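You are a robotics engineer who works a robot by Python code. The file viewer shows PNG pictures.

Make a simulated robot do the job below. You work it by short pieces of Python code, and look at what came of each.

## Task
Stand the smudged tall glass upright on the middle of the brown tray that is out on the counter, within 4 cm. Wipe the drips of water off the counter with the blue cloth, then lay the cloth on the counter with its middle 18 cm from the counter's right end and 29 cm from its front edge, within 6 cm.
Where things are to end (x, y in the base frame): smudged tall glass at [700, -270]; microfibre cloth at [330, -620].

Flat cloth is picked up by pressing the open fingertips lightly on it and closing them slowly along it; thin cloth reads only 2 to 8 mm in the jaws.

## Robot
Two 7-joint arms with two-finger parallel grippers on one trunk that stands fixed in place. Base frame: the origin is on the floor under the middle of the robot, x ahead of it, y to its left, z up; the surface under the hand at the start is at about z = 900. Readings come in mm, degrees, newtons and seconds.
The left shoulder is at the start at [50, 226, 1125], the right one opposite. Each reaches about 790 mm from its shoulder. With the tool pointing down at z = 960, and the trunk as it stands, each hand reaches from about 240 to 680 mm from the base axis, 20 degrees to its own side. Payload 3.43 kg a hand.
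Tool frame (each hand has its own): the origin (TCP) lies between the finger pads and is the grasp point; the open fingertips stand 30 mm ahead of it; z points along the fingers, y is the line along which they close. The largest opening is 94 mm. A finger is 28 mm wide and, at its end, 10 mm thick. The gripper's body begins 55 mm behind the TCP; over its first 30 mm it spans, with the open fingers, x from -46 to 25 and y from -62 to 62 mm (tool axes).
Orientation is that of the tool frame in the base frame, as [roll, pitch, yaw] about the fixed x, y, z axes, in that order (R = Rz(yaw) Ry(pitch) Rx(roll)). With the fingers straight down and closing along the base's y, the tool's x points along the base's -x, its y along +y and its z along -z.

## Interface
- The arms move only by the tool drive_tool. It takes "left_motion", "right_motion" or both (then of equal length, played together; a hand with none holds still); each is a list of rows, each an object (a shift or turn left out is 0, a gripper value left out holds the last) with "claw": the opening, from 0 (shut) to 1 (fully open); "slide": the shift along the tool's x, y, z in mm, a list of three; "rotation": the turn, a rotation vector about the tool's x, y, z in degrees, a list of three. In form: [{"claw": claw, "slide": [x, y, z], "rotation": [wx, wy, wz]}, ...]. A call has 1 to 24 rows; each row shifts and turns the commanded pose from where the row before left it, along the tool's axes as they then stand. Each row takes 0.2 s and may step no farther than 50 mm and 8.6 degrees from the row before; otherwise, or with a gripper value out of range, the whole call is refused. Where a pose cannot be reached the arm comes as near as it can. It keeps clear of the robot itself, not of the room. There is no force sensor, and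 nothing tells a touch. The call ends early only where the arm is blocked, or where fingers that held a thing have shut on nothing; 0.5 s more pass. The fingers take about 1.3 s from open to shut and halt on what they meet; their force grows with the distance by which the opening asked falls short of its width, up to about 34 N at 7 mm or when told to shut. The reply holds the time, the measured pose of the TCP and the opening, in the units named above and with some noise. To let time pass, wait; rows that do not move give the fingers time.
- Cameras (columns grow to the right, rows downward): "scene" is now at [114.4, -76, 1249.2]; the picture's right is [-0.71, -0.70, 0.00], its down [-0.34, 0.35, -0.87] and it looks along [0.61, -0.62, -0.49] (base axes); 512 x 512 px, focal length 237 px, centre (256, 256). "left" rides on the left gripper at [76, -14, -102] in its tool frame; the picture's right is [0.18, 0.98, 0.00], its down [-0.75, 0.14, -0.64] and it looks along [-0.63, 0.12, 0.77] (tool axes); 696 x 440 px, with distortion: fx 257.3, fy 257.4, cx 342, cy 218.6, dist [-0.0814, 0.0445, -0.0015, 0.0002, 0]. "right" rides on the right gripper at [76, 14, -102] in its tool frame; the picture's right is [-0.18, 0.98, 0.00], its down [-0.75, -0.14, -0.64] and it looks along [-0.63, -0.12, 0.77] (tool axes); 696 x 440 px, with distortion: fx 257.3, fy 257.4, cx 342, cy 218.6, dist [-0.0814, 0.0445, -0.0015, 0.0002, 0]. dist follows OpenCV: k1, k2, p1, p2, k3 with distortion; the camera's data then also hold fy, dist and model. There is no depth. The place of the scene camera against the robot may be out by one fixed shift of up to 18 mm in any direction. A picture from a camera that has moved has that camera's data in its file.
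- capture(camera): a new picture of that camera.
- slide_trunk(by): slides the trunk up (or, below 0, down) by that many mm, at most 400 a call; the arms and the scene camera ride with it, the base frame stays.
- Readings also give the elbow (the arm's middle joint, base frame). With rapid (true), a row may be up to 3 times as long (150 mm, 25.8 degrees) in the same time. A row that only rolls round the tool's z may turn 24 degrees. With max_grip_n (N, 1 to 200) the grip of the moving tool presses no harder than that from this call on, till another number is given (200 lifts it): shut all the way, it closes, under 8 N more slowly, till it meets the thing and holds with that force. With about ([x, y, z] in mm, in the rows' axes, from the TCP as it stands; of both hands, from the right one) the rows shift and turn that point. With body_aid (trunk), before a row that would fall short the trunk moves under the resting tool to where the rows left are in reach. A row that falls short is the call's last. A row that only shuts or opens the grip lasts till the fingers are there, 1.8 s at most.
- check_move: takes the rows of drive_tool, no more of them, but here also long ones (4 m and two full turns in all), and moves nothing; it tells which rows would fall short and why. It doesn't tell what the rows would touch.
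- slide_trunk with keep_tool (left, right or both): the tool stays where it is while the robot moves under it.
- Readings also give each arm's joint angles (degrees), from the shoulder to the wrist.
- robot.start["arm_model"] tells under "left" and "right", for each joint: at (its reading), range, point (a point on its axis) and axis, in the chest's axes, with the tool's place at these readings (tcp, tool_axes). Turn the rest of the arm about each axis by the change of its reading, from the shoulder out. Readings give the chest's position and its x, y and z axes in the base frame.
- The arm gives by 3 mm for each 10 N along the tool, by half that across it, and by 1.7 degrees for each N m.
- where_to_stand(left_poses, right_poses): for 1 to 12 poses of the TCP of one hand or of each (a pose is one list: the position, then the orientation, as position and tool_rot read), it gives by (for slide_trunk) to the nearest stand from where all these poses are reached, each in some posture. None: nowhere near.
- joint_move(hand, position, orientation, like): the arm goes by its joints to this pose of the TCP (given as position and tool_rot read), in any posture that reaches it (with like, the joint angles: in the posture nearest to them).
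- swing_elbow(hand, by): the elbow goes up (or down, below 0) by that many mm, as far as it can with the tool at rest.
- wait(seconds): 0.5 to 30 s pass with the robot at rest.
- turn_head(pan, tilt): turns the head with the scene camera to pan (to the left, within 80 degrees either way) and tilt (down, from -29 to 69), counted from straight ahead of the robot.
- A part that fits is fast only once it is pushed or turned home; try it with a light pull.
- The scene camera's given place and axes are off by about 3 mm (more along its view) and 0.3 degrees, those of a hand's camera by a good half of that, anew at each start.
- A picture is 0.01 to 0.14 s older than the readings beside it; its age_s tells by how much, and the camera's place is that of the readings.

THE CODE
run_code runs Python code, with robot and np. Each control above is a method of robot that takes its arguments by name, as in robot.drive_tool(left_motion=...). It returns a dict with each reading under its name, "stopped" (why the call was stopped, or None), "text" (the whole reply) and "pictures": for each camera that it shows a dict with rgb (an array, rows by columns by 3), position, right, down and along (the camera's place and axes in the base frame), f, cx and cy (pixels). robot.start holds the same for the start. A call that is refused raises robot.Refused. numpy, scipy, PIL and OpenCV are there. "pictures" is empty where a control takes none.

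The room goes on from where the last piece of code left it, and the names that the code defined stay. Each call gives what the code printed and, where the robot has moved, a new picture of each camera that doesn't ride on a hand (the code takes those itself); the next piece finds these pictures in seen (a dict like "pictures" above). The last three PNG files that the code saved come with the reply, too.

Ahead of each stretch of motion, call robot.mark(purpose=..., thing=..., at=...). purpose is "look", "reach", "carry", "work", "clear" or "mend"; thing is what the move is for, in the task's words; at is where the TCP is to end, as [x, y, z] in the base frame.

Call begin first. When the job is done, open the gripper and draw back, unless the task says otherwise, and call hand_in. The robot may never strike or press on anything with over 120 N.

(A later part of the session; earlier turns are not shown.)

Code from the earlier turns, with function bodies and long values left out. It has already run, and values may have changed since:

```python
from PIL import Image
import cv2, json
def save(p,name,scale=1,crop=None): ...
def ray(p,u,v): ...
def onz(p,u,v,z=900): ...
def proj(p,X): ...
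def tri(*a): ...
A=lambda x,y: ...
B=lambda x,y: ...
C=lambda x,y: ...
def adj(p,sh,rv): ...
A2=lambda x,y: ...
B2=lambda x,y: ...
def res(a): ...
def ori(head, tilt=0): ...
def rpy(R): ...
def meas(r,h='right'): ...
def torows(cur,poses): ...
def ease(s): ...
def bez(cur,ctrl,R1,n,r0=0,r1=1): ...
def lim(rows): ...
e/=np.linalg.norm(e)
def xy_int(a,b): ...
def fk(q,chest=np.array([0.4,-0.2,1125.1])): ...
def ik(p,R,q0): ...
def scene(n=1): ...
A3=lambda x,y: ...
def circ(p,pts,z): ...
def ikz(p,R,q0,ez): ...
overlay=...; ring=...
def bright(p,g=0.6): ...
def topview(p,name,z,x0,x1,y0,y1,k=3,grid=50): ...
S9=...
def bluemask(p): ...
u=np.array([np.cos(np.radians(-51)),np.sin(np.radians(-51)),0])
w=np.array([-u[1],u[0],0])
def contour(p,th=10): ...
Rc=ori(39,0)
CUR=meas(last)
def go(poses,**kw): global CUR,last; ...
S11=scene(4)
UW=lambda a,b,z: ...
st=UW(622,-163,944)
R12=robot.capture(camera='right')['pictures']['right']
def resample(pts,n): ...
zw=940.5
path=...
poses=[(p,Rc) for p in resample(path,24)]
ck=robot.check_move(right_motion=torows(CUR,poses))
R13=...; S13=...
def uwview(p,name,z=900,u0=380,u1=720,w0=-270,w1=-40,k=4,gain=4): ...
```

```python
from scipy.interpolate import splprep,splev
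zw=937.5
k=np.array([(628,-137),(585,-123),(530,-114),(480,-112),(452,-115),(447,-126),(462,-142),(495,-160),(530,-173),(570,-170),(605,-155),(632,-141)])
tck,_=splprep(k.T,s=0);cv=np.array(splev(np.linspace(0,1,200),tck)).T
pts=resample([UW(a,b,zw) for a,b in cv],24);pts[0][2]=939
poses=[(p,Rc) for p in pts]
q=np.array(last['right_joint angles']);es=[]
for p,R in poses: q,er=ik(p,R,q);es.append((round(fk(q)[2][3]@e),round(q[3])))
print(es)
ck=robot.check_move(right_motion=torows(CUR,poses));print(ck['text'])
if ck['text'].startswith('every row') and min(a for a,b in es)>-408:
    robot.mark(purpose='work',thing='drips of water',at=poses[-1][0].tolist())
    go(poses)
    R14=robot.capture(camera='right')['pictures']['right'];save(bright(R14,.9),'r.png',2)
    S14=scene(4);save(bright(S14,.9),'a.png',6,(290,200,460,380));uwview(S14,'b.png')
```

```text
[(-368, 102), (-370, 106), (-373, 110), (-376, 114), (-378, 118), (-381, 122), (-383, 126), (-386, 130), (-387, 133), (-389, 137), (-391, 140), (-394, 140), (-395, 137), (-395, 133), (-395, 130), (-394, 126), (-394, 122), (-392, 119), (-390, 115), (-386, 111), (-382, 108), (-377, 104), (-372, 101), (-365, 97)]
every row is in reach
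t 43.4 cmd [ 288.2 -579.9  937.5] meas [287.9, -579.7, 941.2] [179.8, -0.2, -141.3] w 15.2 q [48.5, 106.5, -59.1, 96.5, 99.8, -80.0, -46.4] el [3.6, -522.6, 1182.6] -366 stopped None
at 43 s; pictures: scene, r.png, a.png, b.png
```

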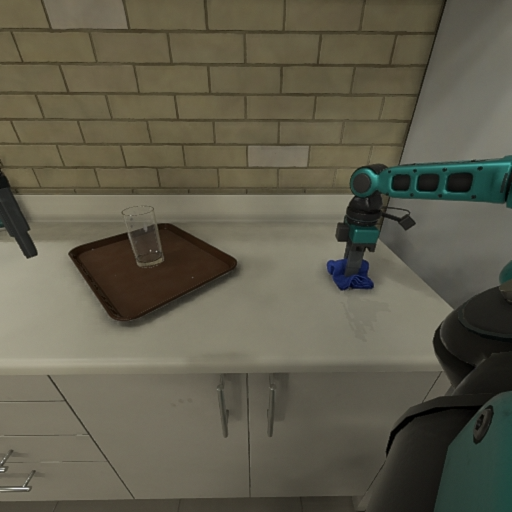

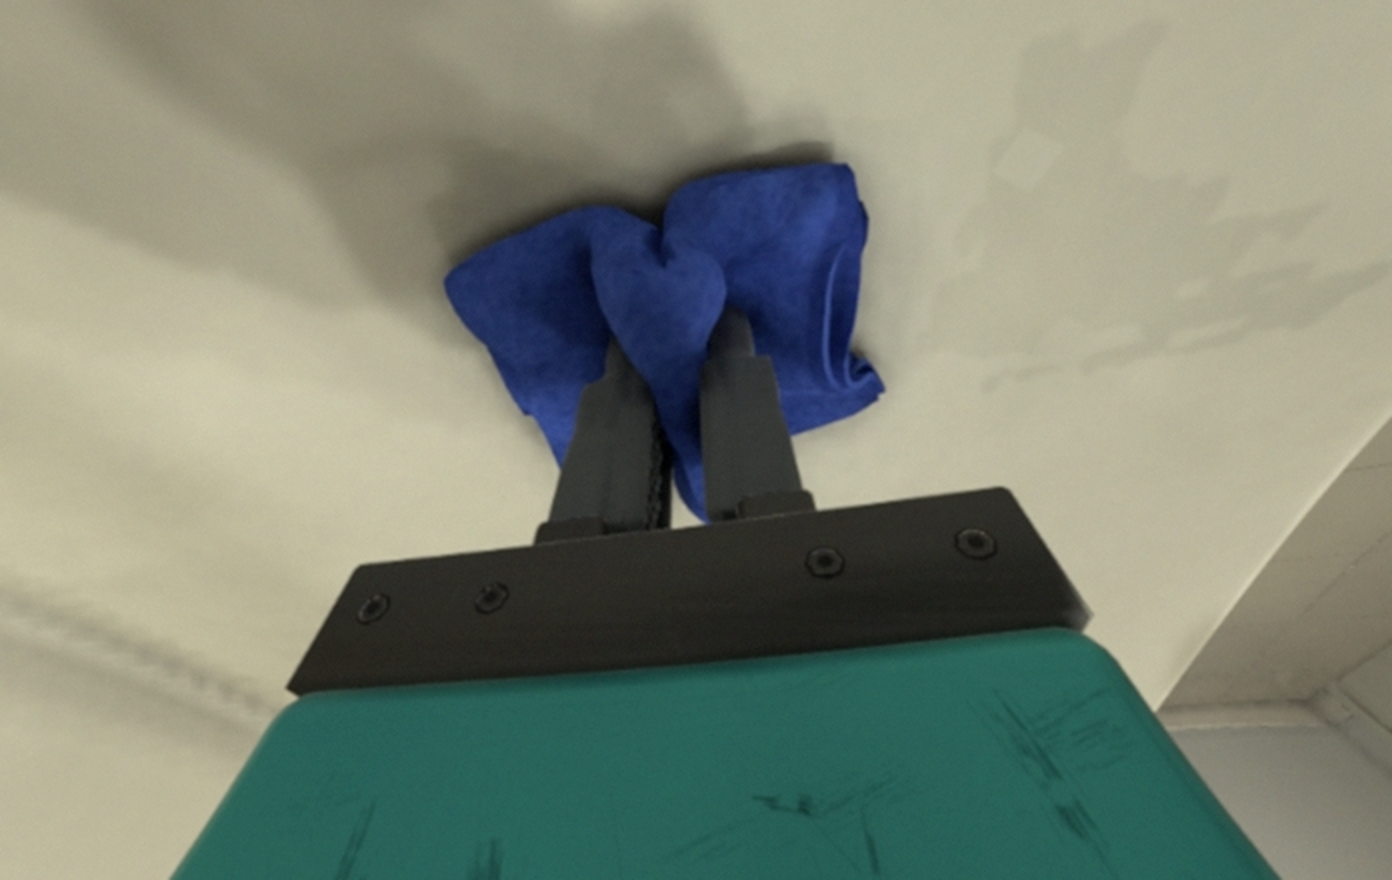

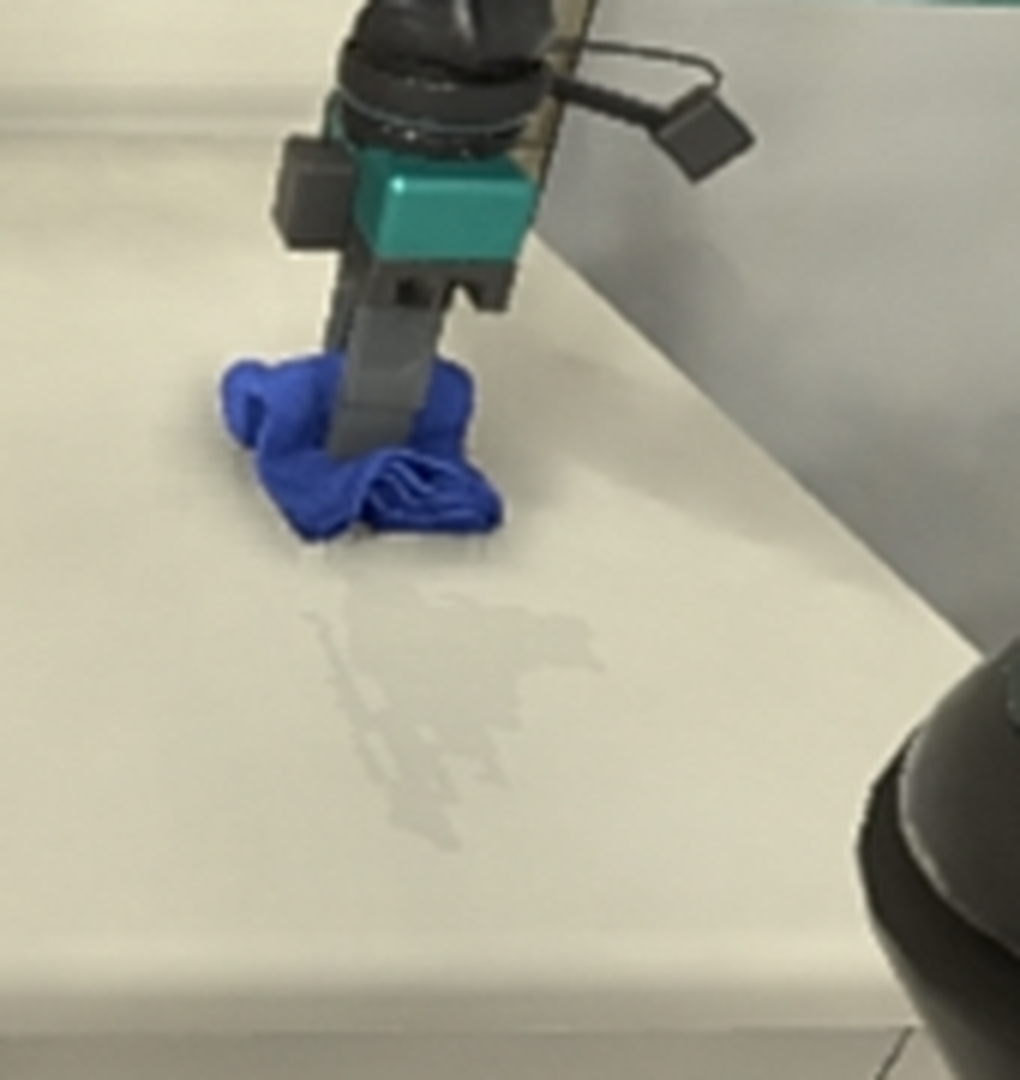

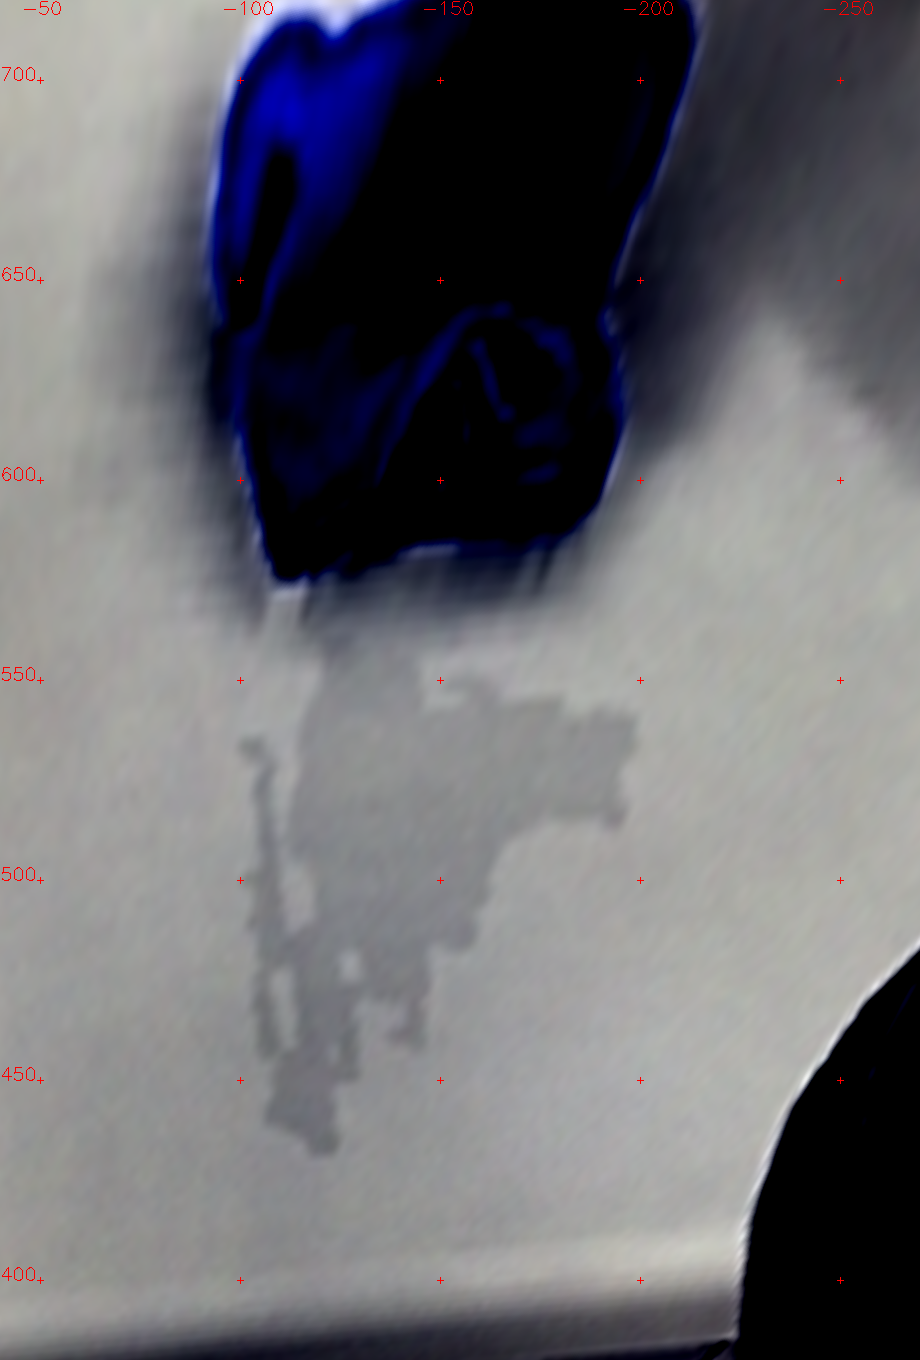

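```python
def val(p,a,b):
    uv=proj(p,np.array([UW(a+i,b+j,900) for i in(-4,0,4) for j in(-4,0,4)]))-.5
    return cv2.remap(np.asarray(p['rgb'],np.float32),uv[:,:1].astype('f'),uv[:,1:].astype('f'),cv2.INTER_LINEAR).mean((0,1))
for nm,p in(('before',S11),('pass1',S13),('pass2',S14)):
    print(nm,(100*val(p,500,-150)/val(p,495,-178)),(100*val(p,520,-128)/val(p,520,-90)),(100*val(p,528,-183)/val(p,502,-183)))
for nm,p in(('a.png',S9),('b.png',S14)):
    g=np.asarray(p['rgb'],np.float32);bg=cv2.medianBlur(g.astype(np.uint8),31).astype('f')
    save({'rgb':np.clip(140+(g-bg)*7,0,255)},nm,3,(0,210,470,385))
```

```text
before [80.5 83.8 85. ] [80.6 83.9 85. ] [83.  85.6 85.8]
pass1 [93.2 93.3 93.8] [93.7 93.8 94.4] [94.6 94.6 95. ]
pass2 [94.5 94.5 94.8] [95.8 96.3 95.8] [96.  96.3 96.4]
at 43 s; pictures: a.png, b.png
```

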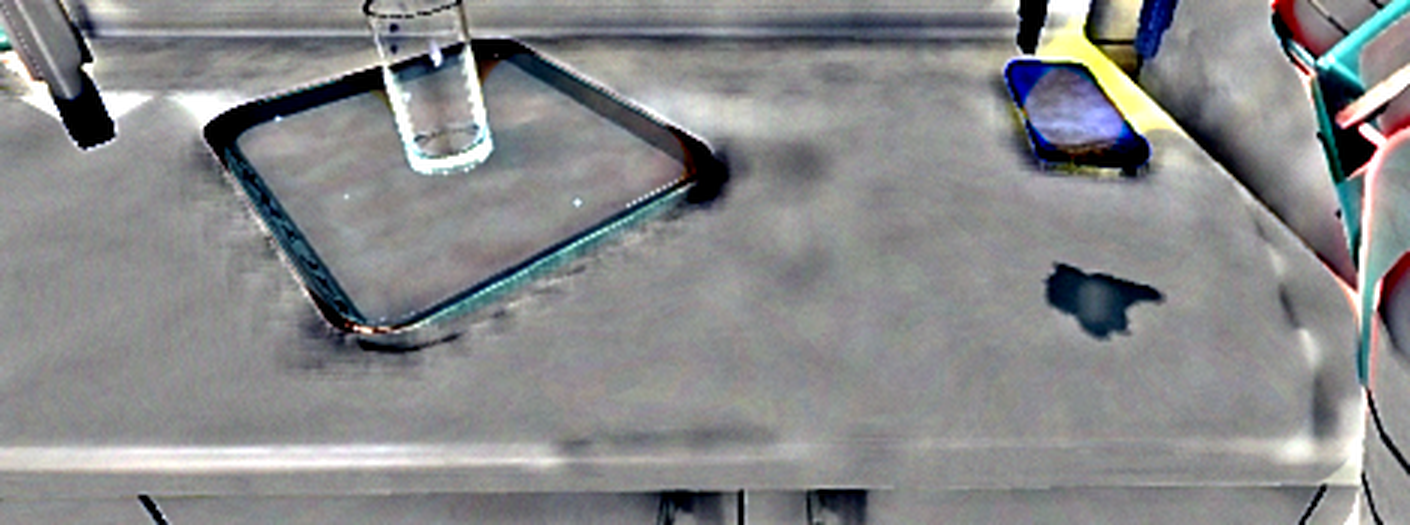

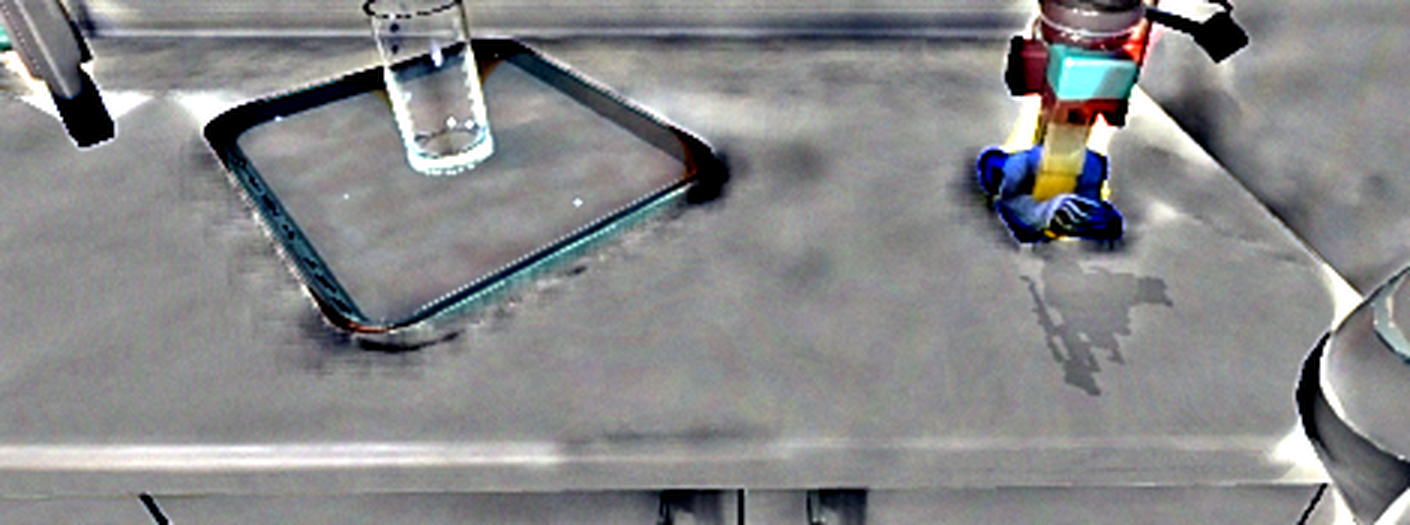

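```python
E=np.array([330,-620,943.])
robot.mark(purpose='carry',thing='blue cloth',at=E.tolist())
go(bez(CUR,[CUR[0]+[2,-2,34],E+[-2,2,28],E],Rc,6))
def rep(nm,p): print(nm,(100*val(p,500,-150)/val(p,495,-178)),(100*val(p,520,-128)/val(p,520,-90)),(100*val(p,528,-183)/val(p,502,-183)))
S15=scene(4);rep('now',S15)
robot.wait(seconds=4)
S16=scene(4);rep('4s',S16);uwview(S16,'b.png')
R16=robot.capture(camera='right')['pictures']['right'];save(bright(R16,.9),'r.png',2)
```

```text
t 45.1 cmd [ 330. -620.  943.] meas [331.6, -622.4, 943.6] [180.0, -0.1, -141.2] w 15.5 q [48.1, 94.7, -50.8, 79.3, 93.6, -88.1, -53.2] el [49.4, -529.9, 1139.4] -338 stopped None
now [95.3 95.3 95.5] [96.5 97.  96.8] [96.6 97.  97. ]
4s [96.  96.4 96.5] [97.7 97.9 98. ] [98.1 98.2 98.6]
at 49 s; pictures: scene, b.png, r.png
```

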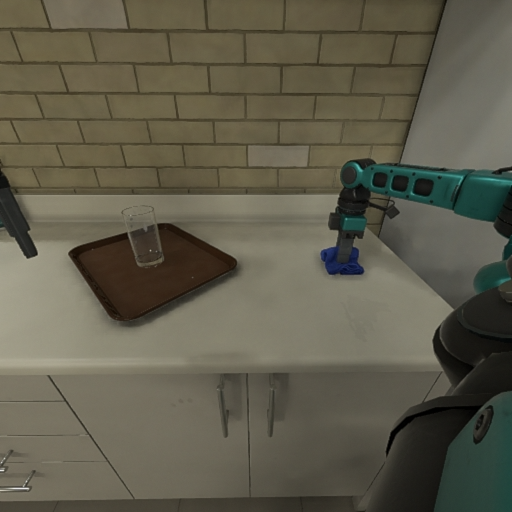

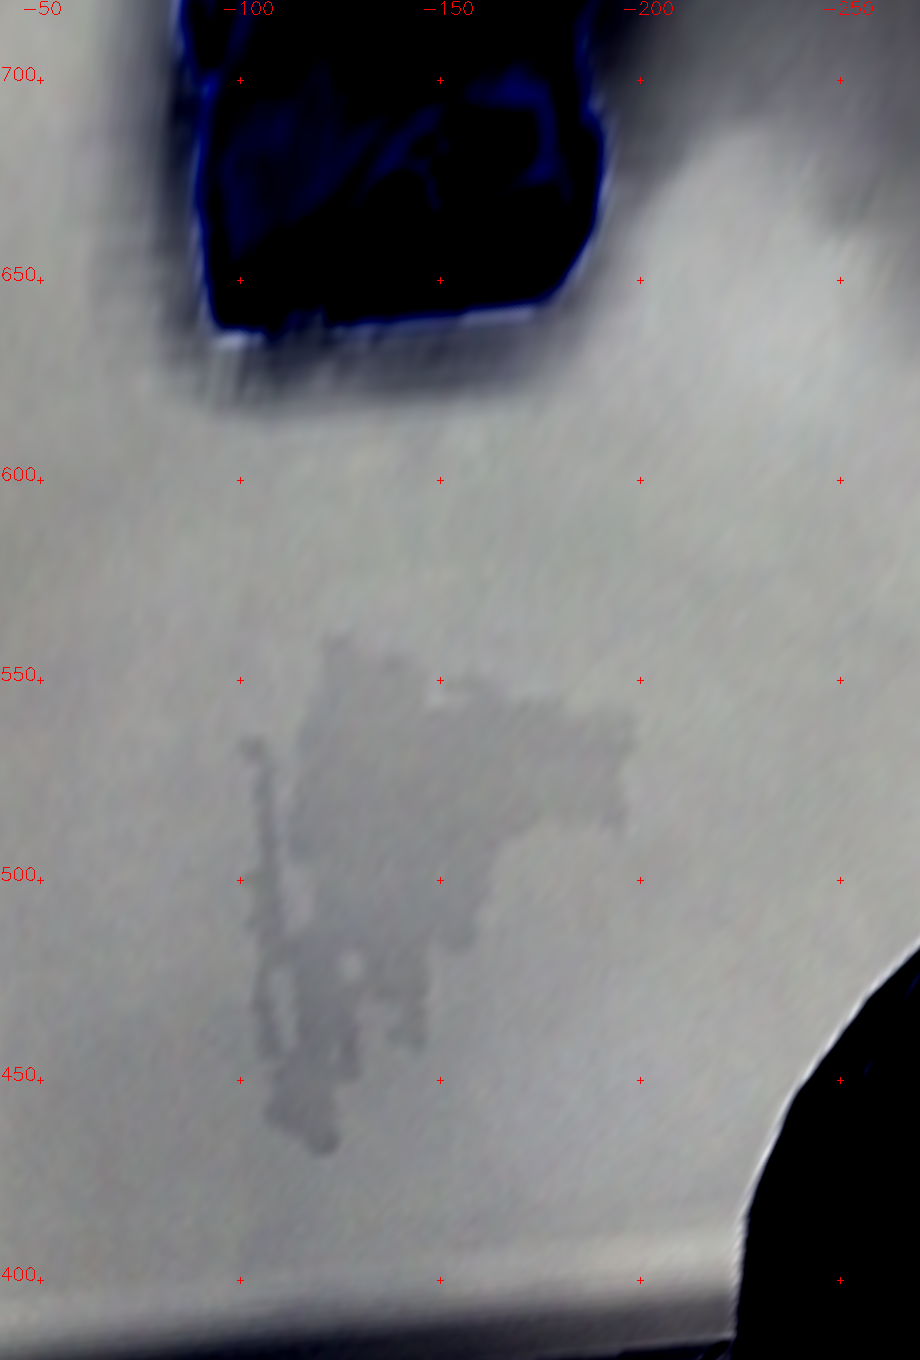

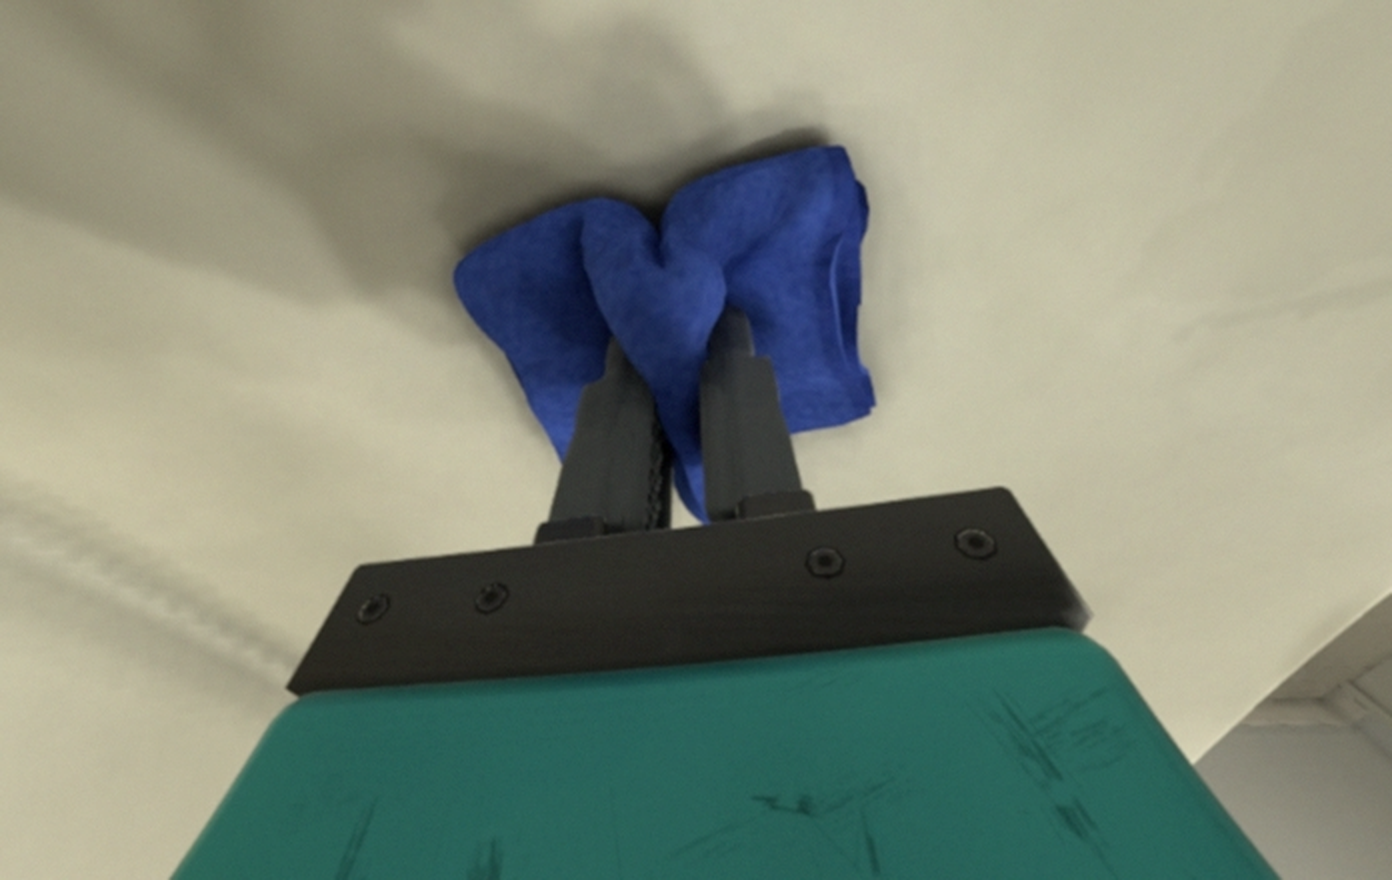

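```python
up=E+[0,0,115]
robot.mark(purpose='clear',thing='blue cloth',at=up.tolist())
go([(E,Rc,1)]+bez((E,Rc),[up],Rc,5))
R17=robot.capture(camera='right')['pictures']['right'];save(bright(R17,.9),'r.png',2)
S17=scene(4);overlay(S17,np.r_[ring([700,-270],36,1046),ring([700,-270],32,904)],'a.png',3,(0,150,460,390))
X=np.array([onz(R17,*c,913) for c in contour(R17)[::3]])[:,:2].astype('f');print(cv2.minAreaRect(X))
```

```text
t 51.9 cmd [ 330. -620. 1058.] meas [331.3, -622.5, 1057.5] [-179.9, 0.1, -141.1] w 93.9 q [58.9, 88.2, -33.6, 74.4, 81.8, -113.9, -54.9] el [75.4, -528.0, 1130.4] -319 stopped None
((332.59429931640625, -622.912841796875), (101.36934661865234, 184.86846923828125), 39.20787048339844)
at 52 s; pictures: scene, r.png, a.png
```

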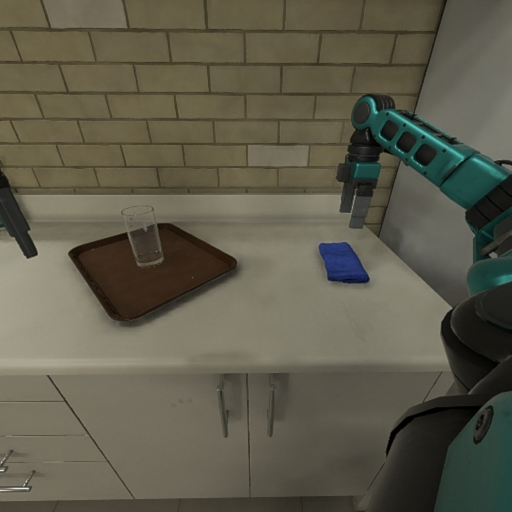

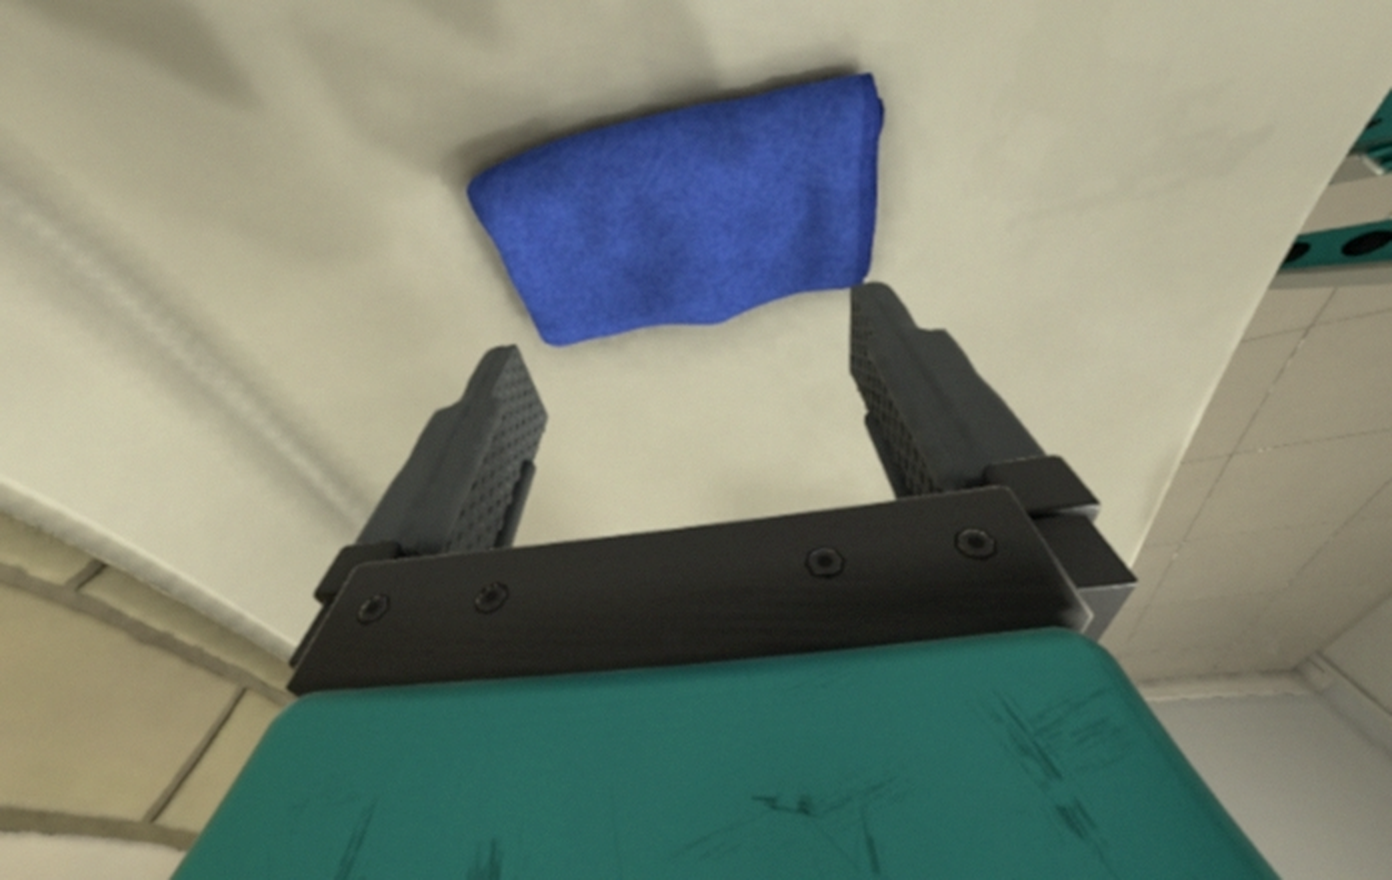

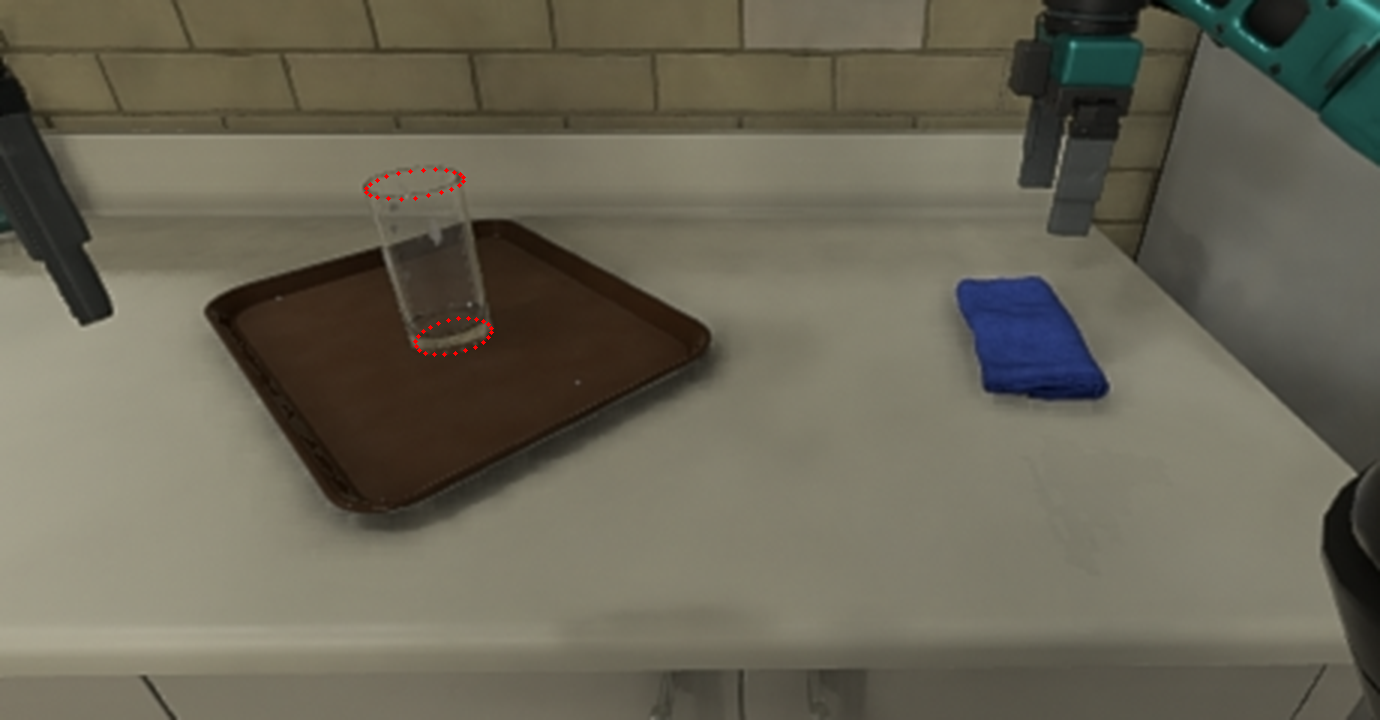

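Request:
hand_in()

```text
Handed in.
```

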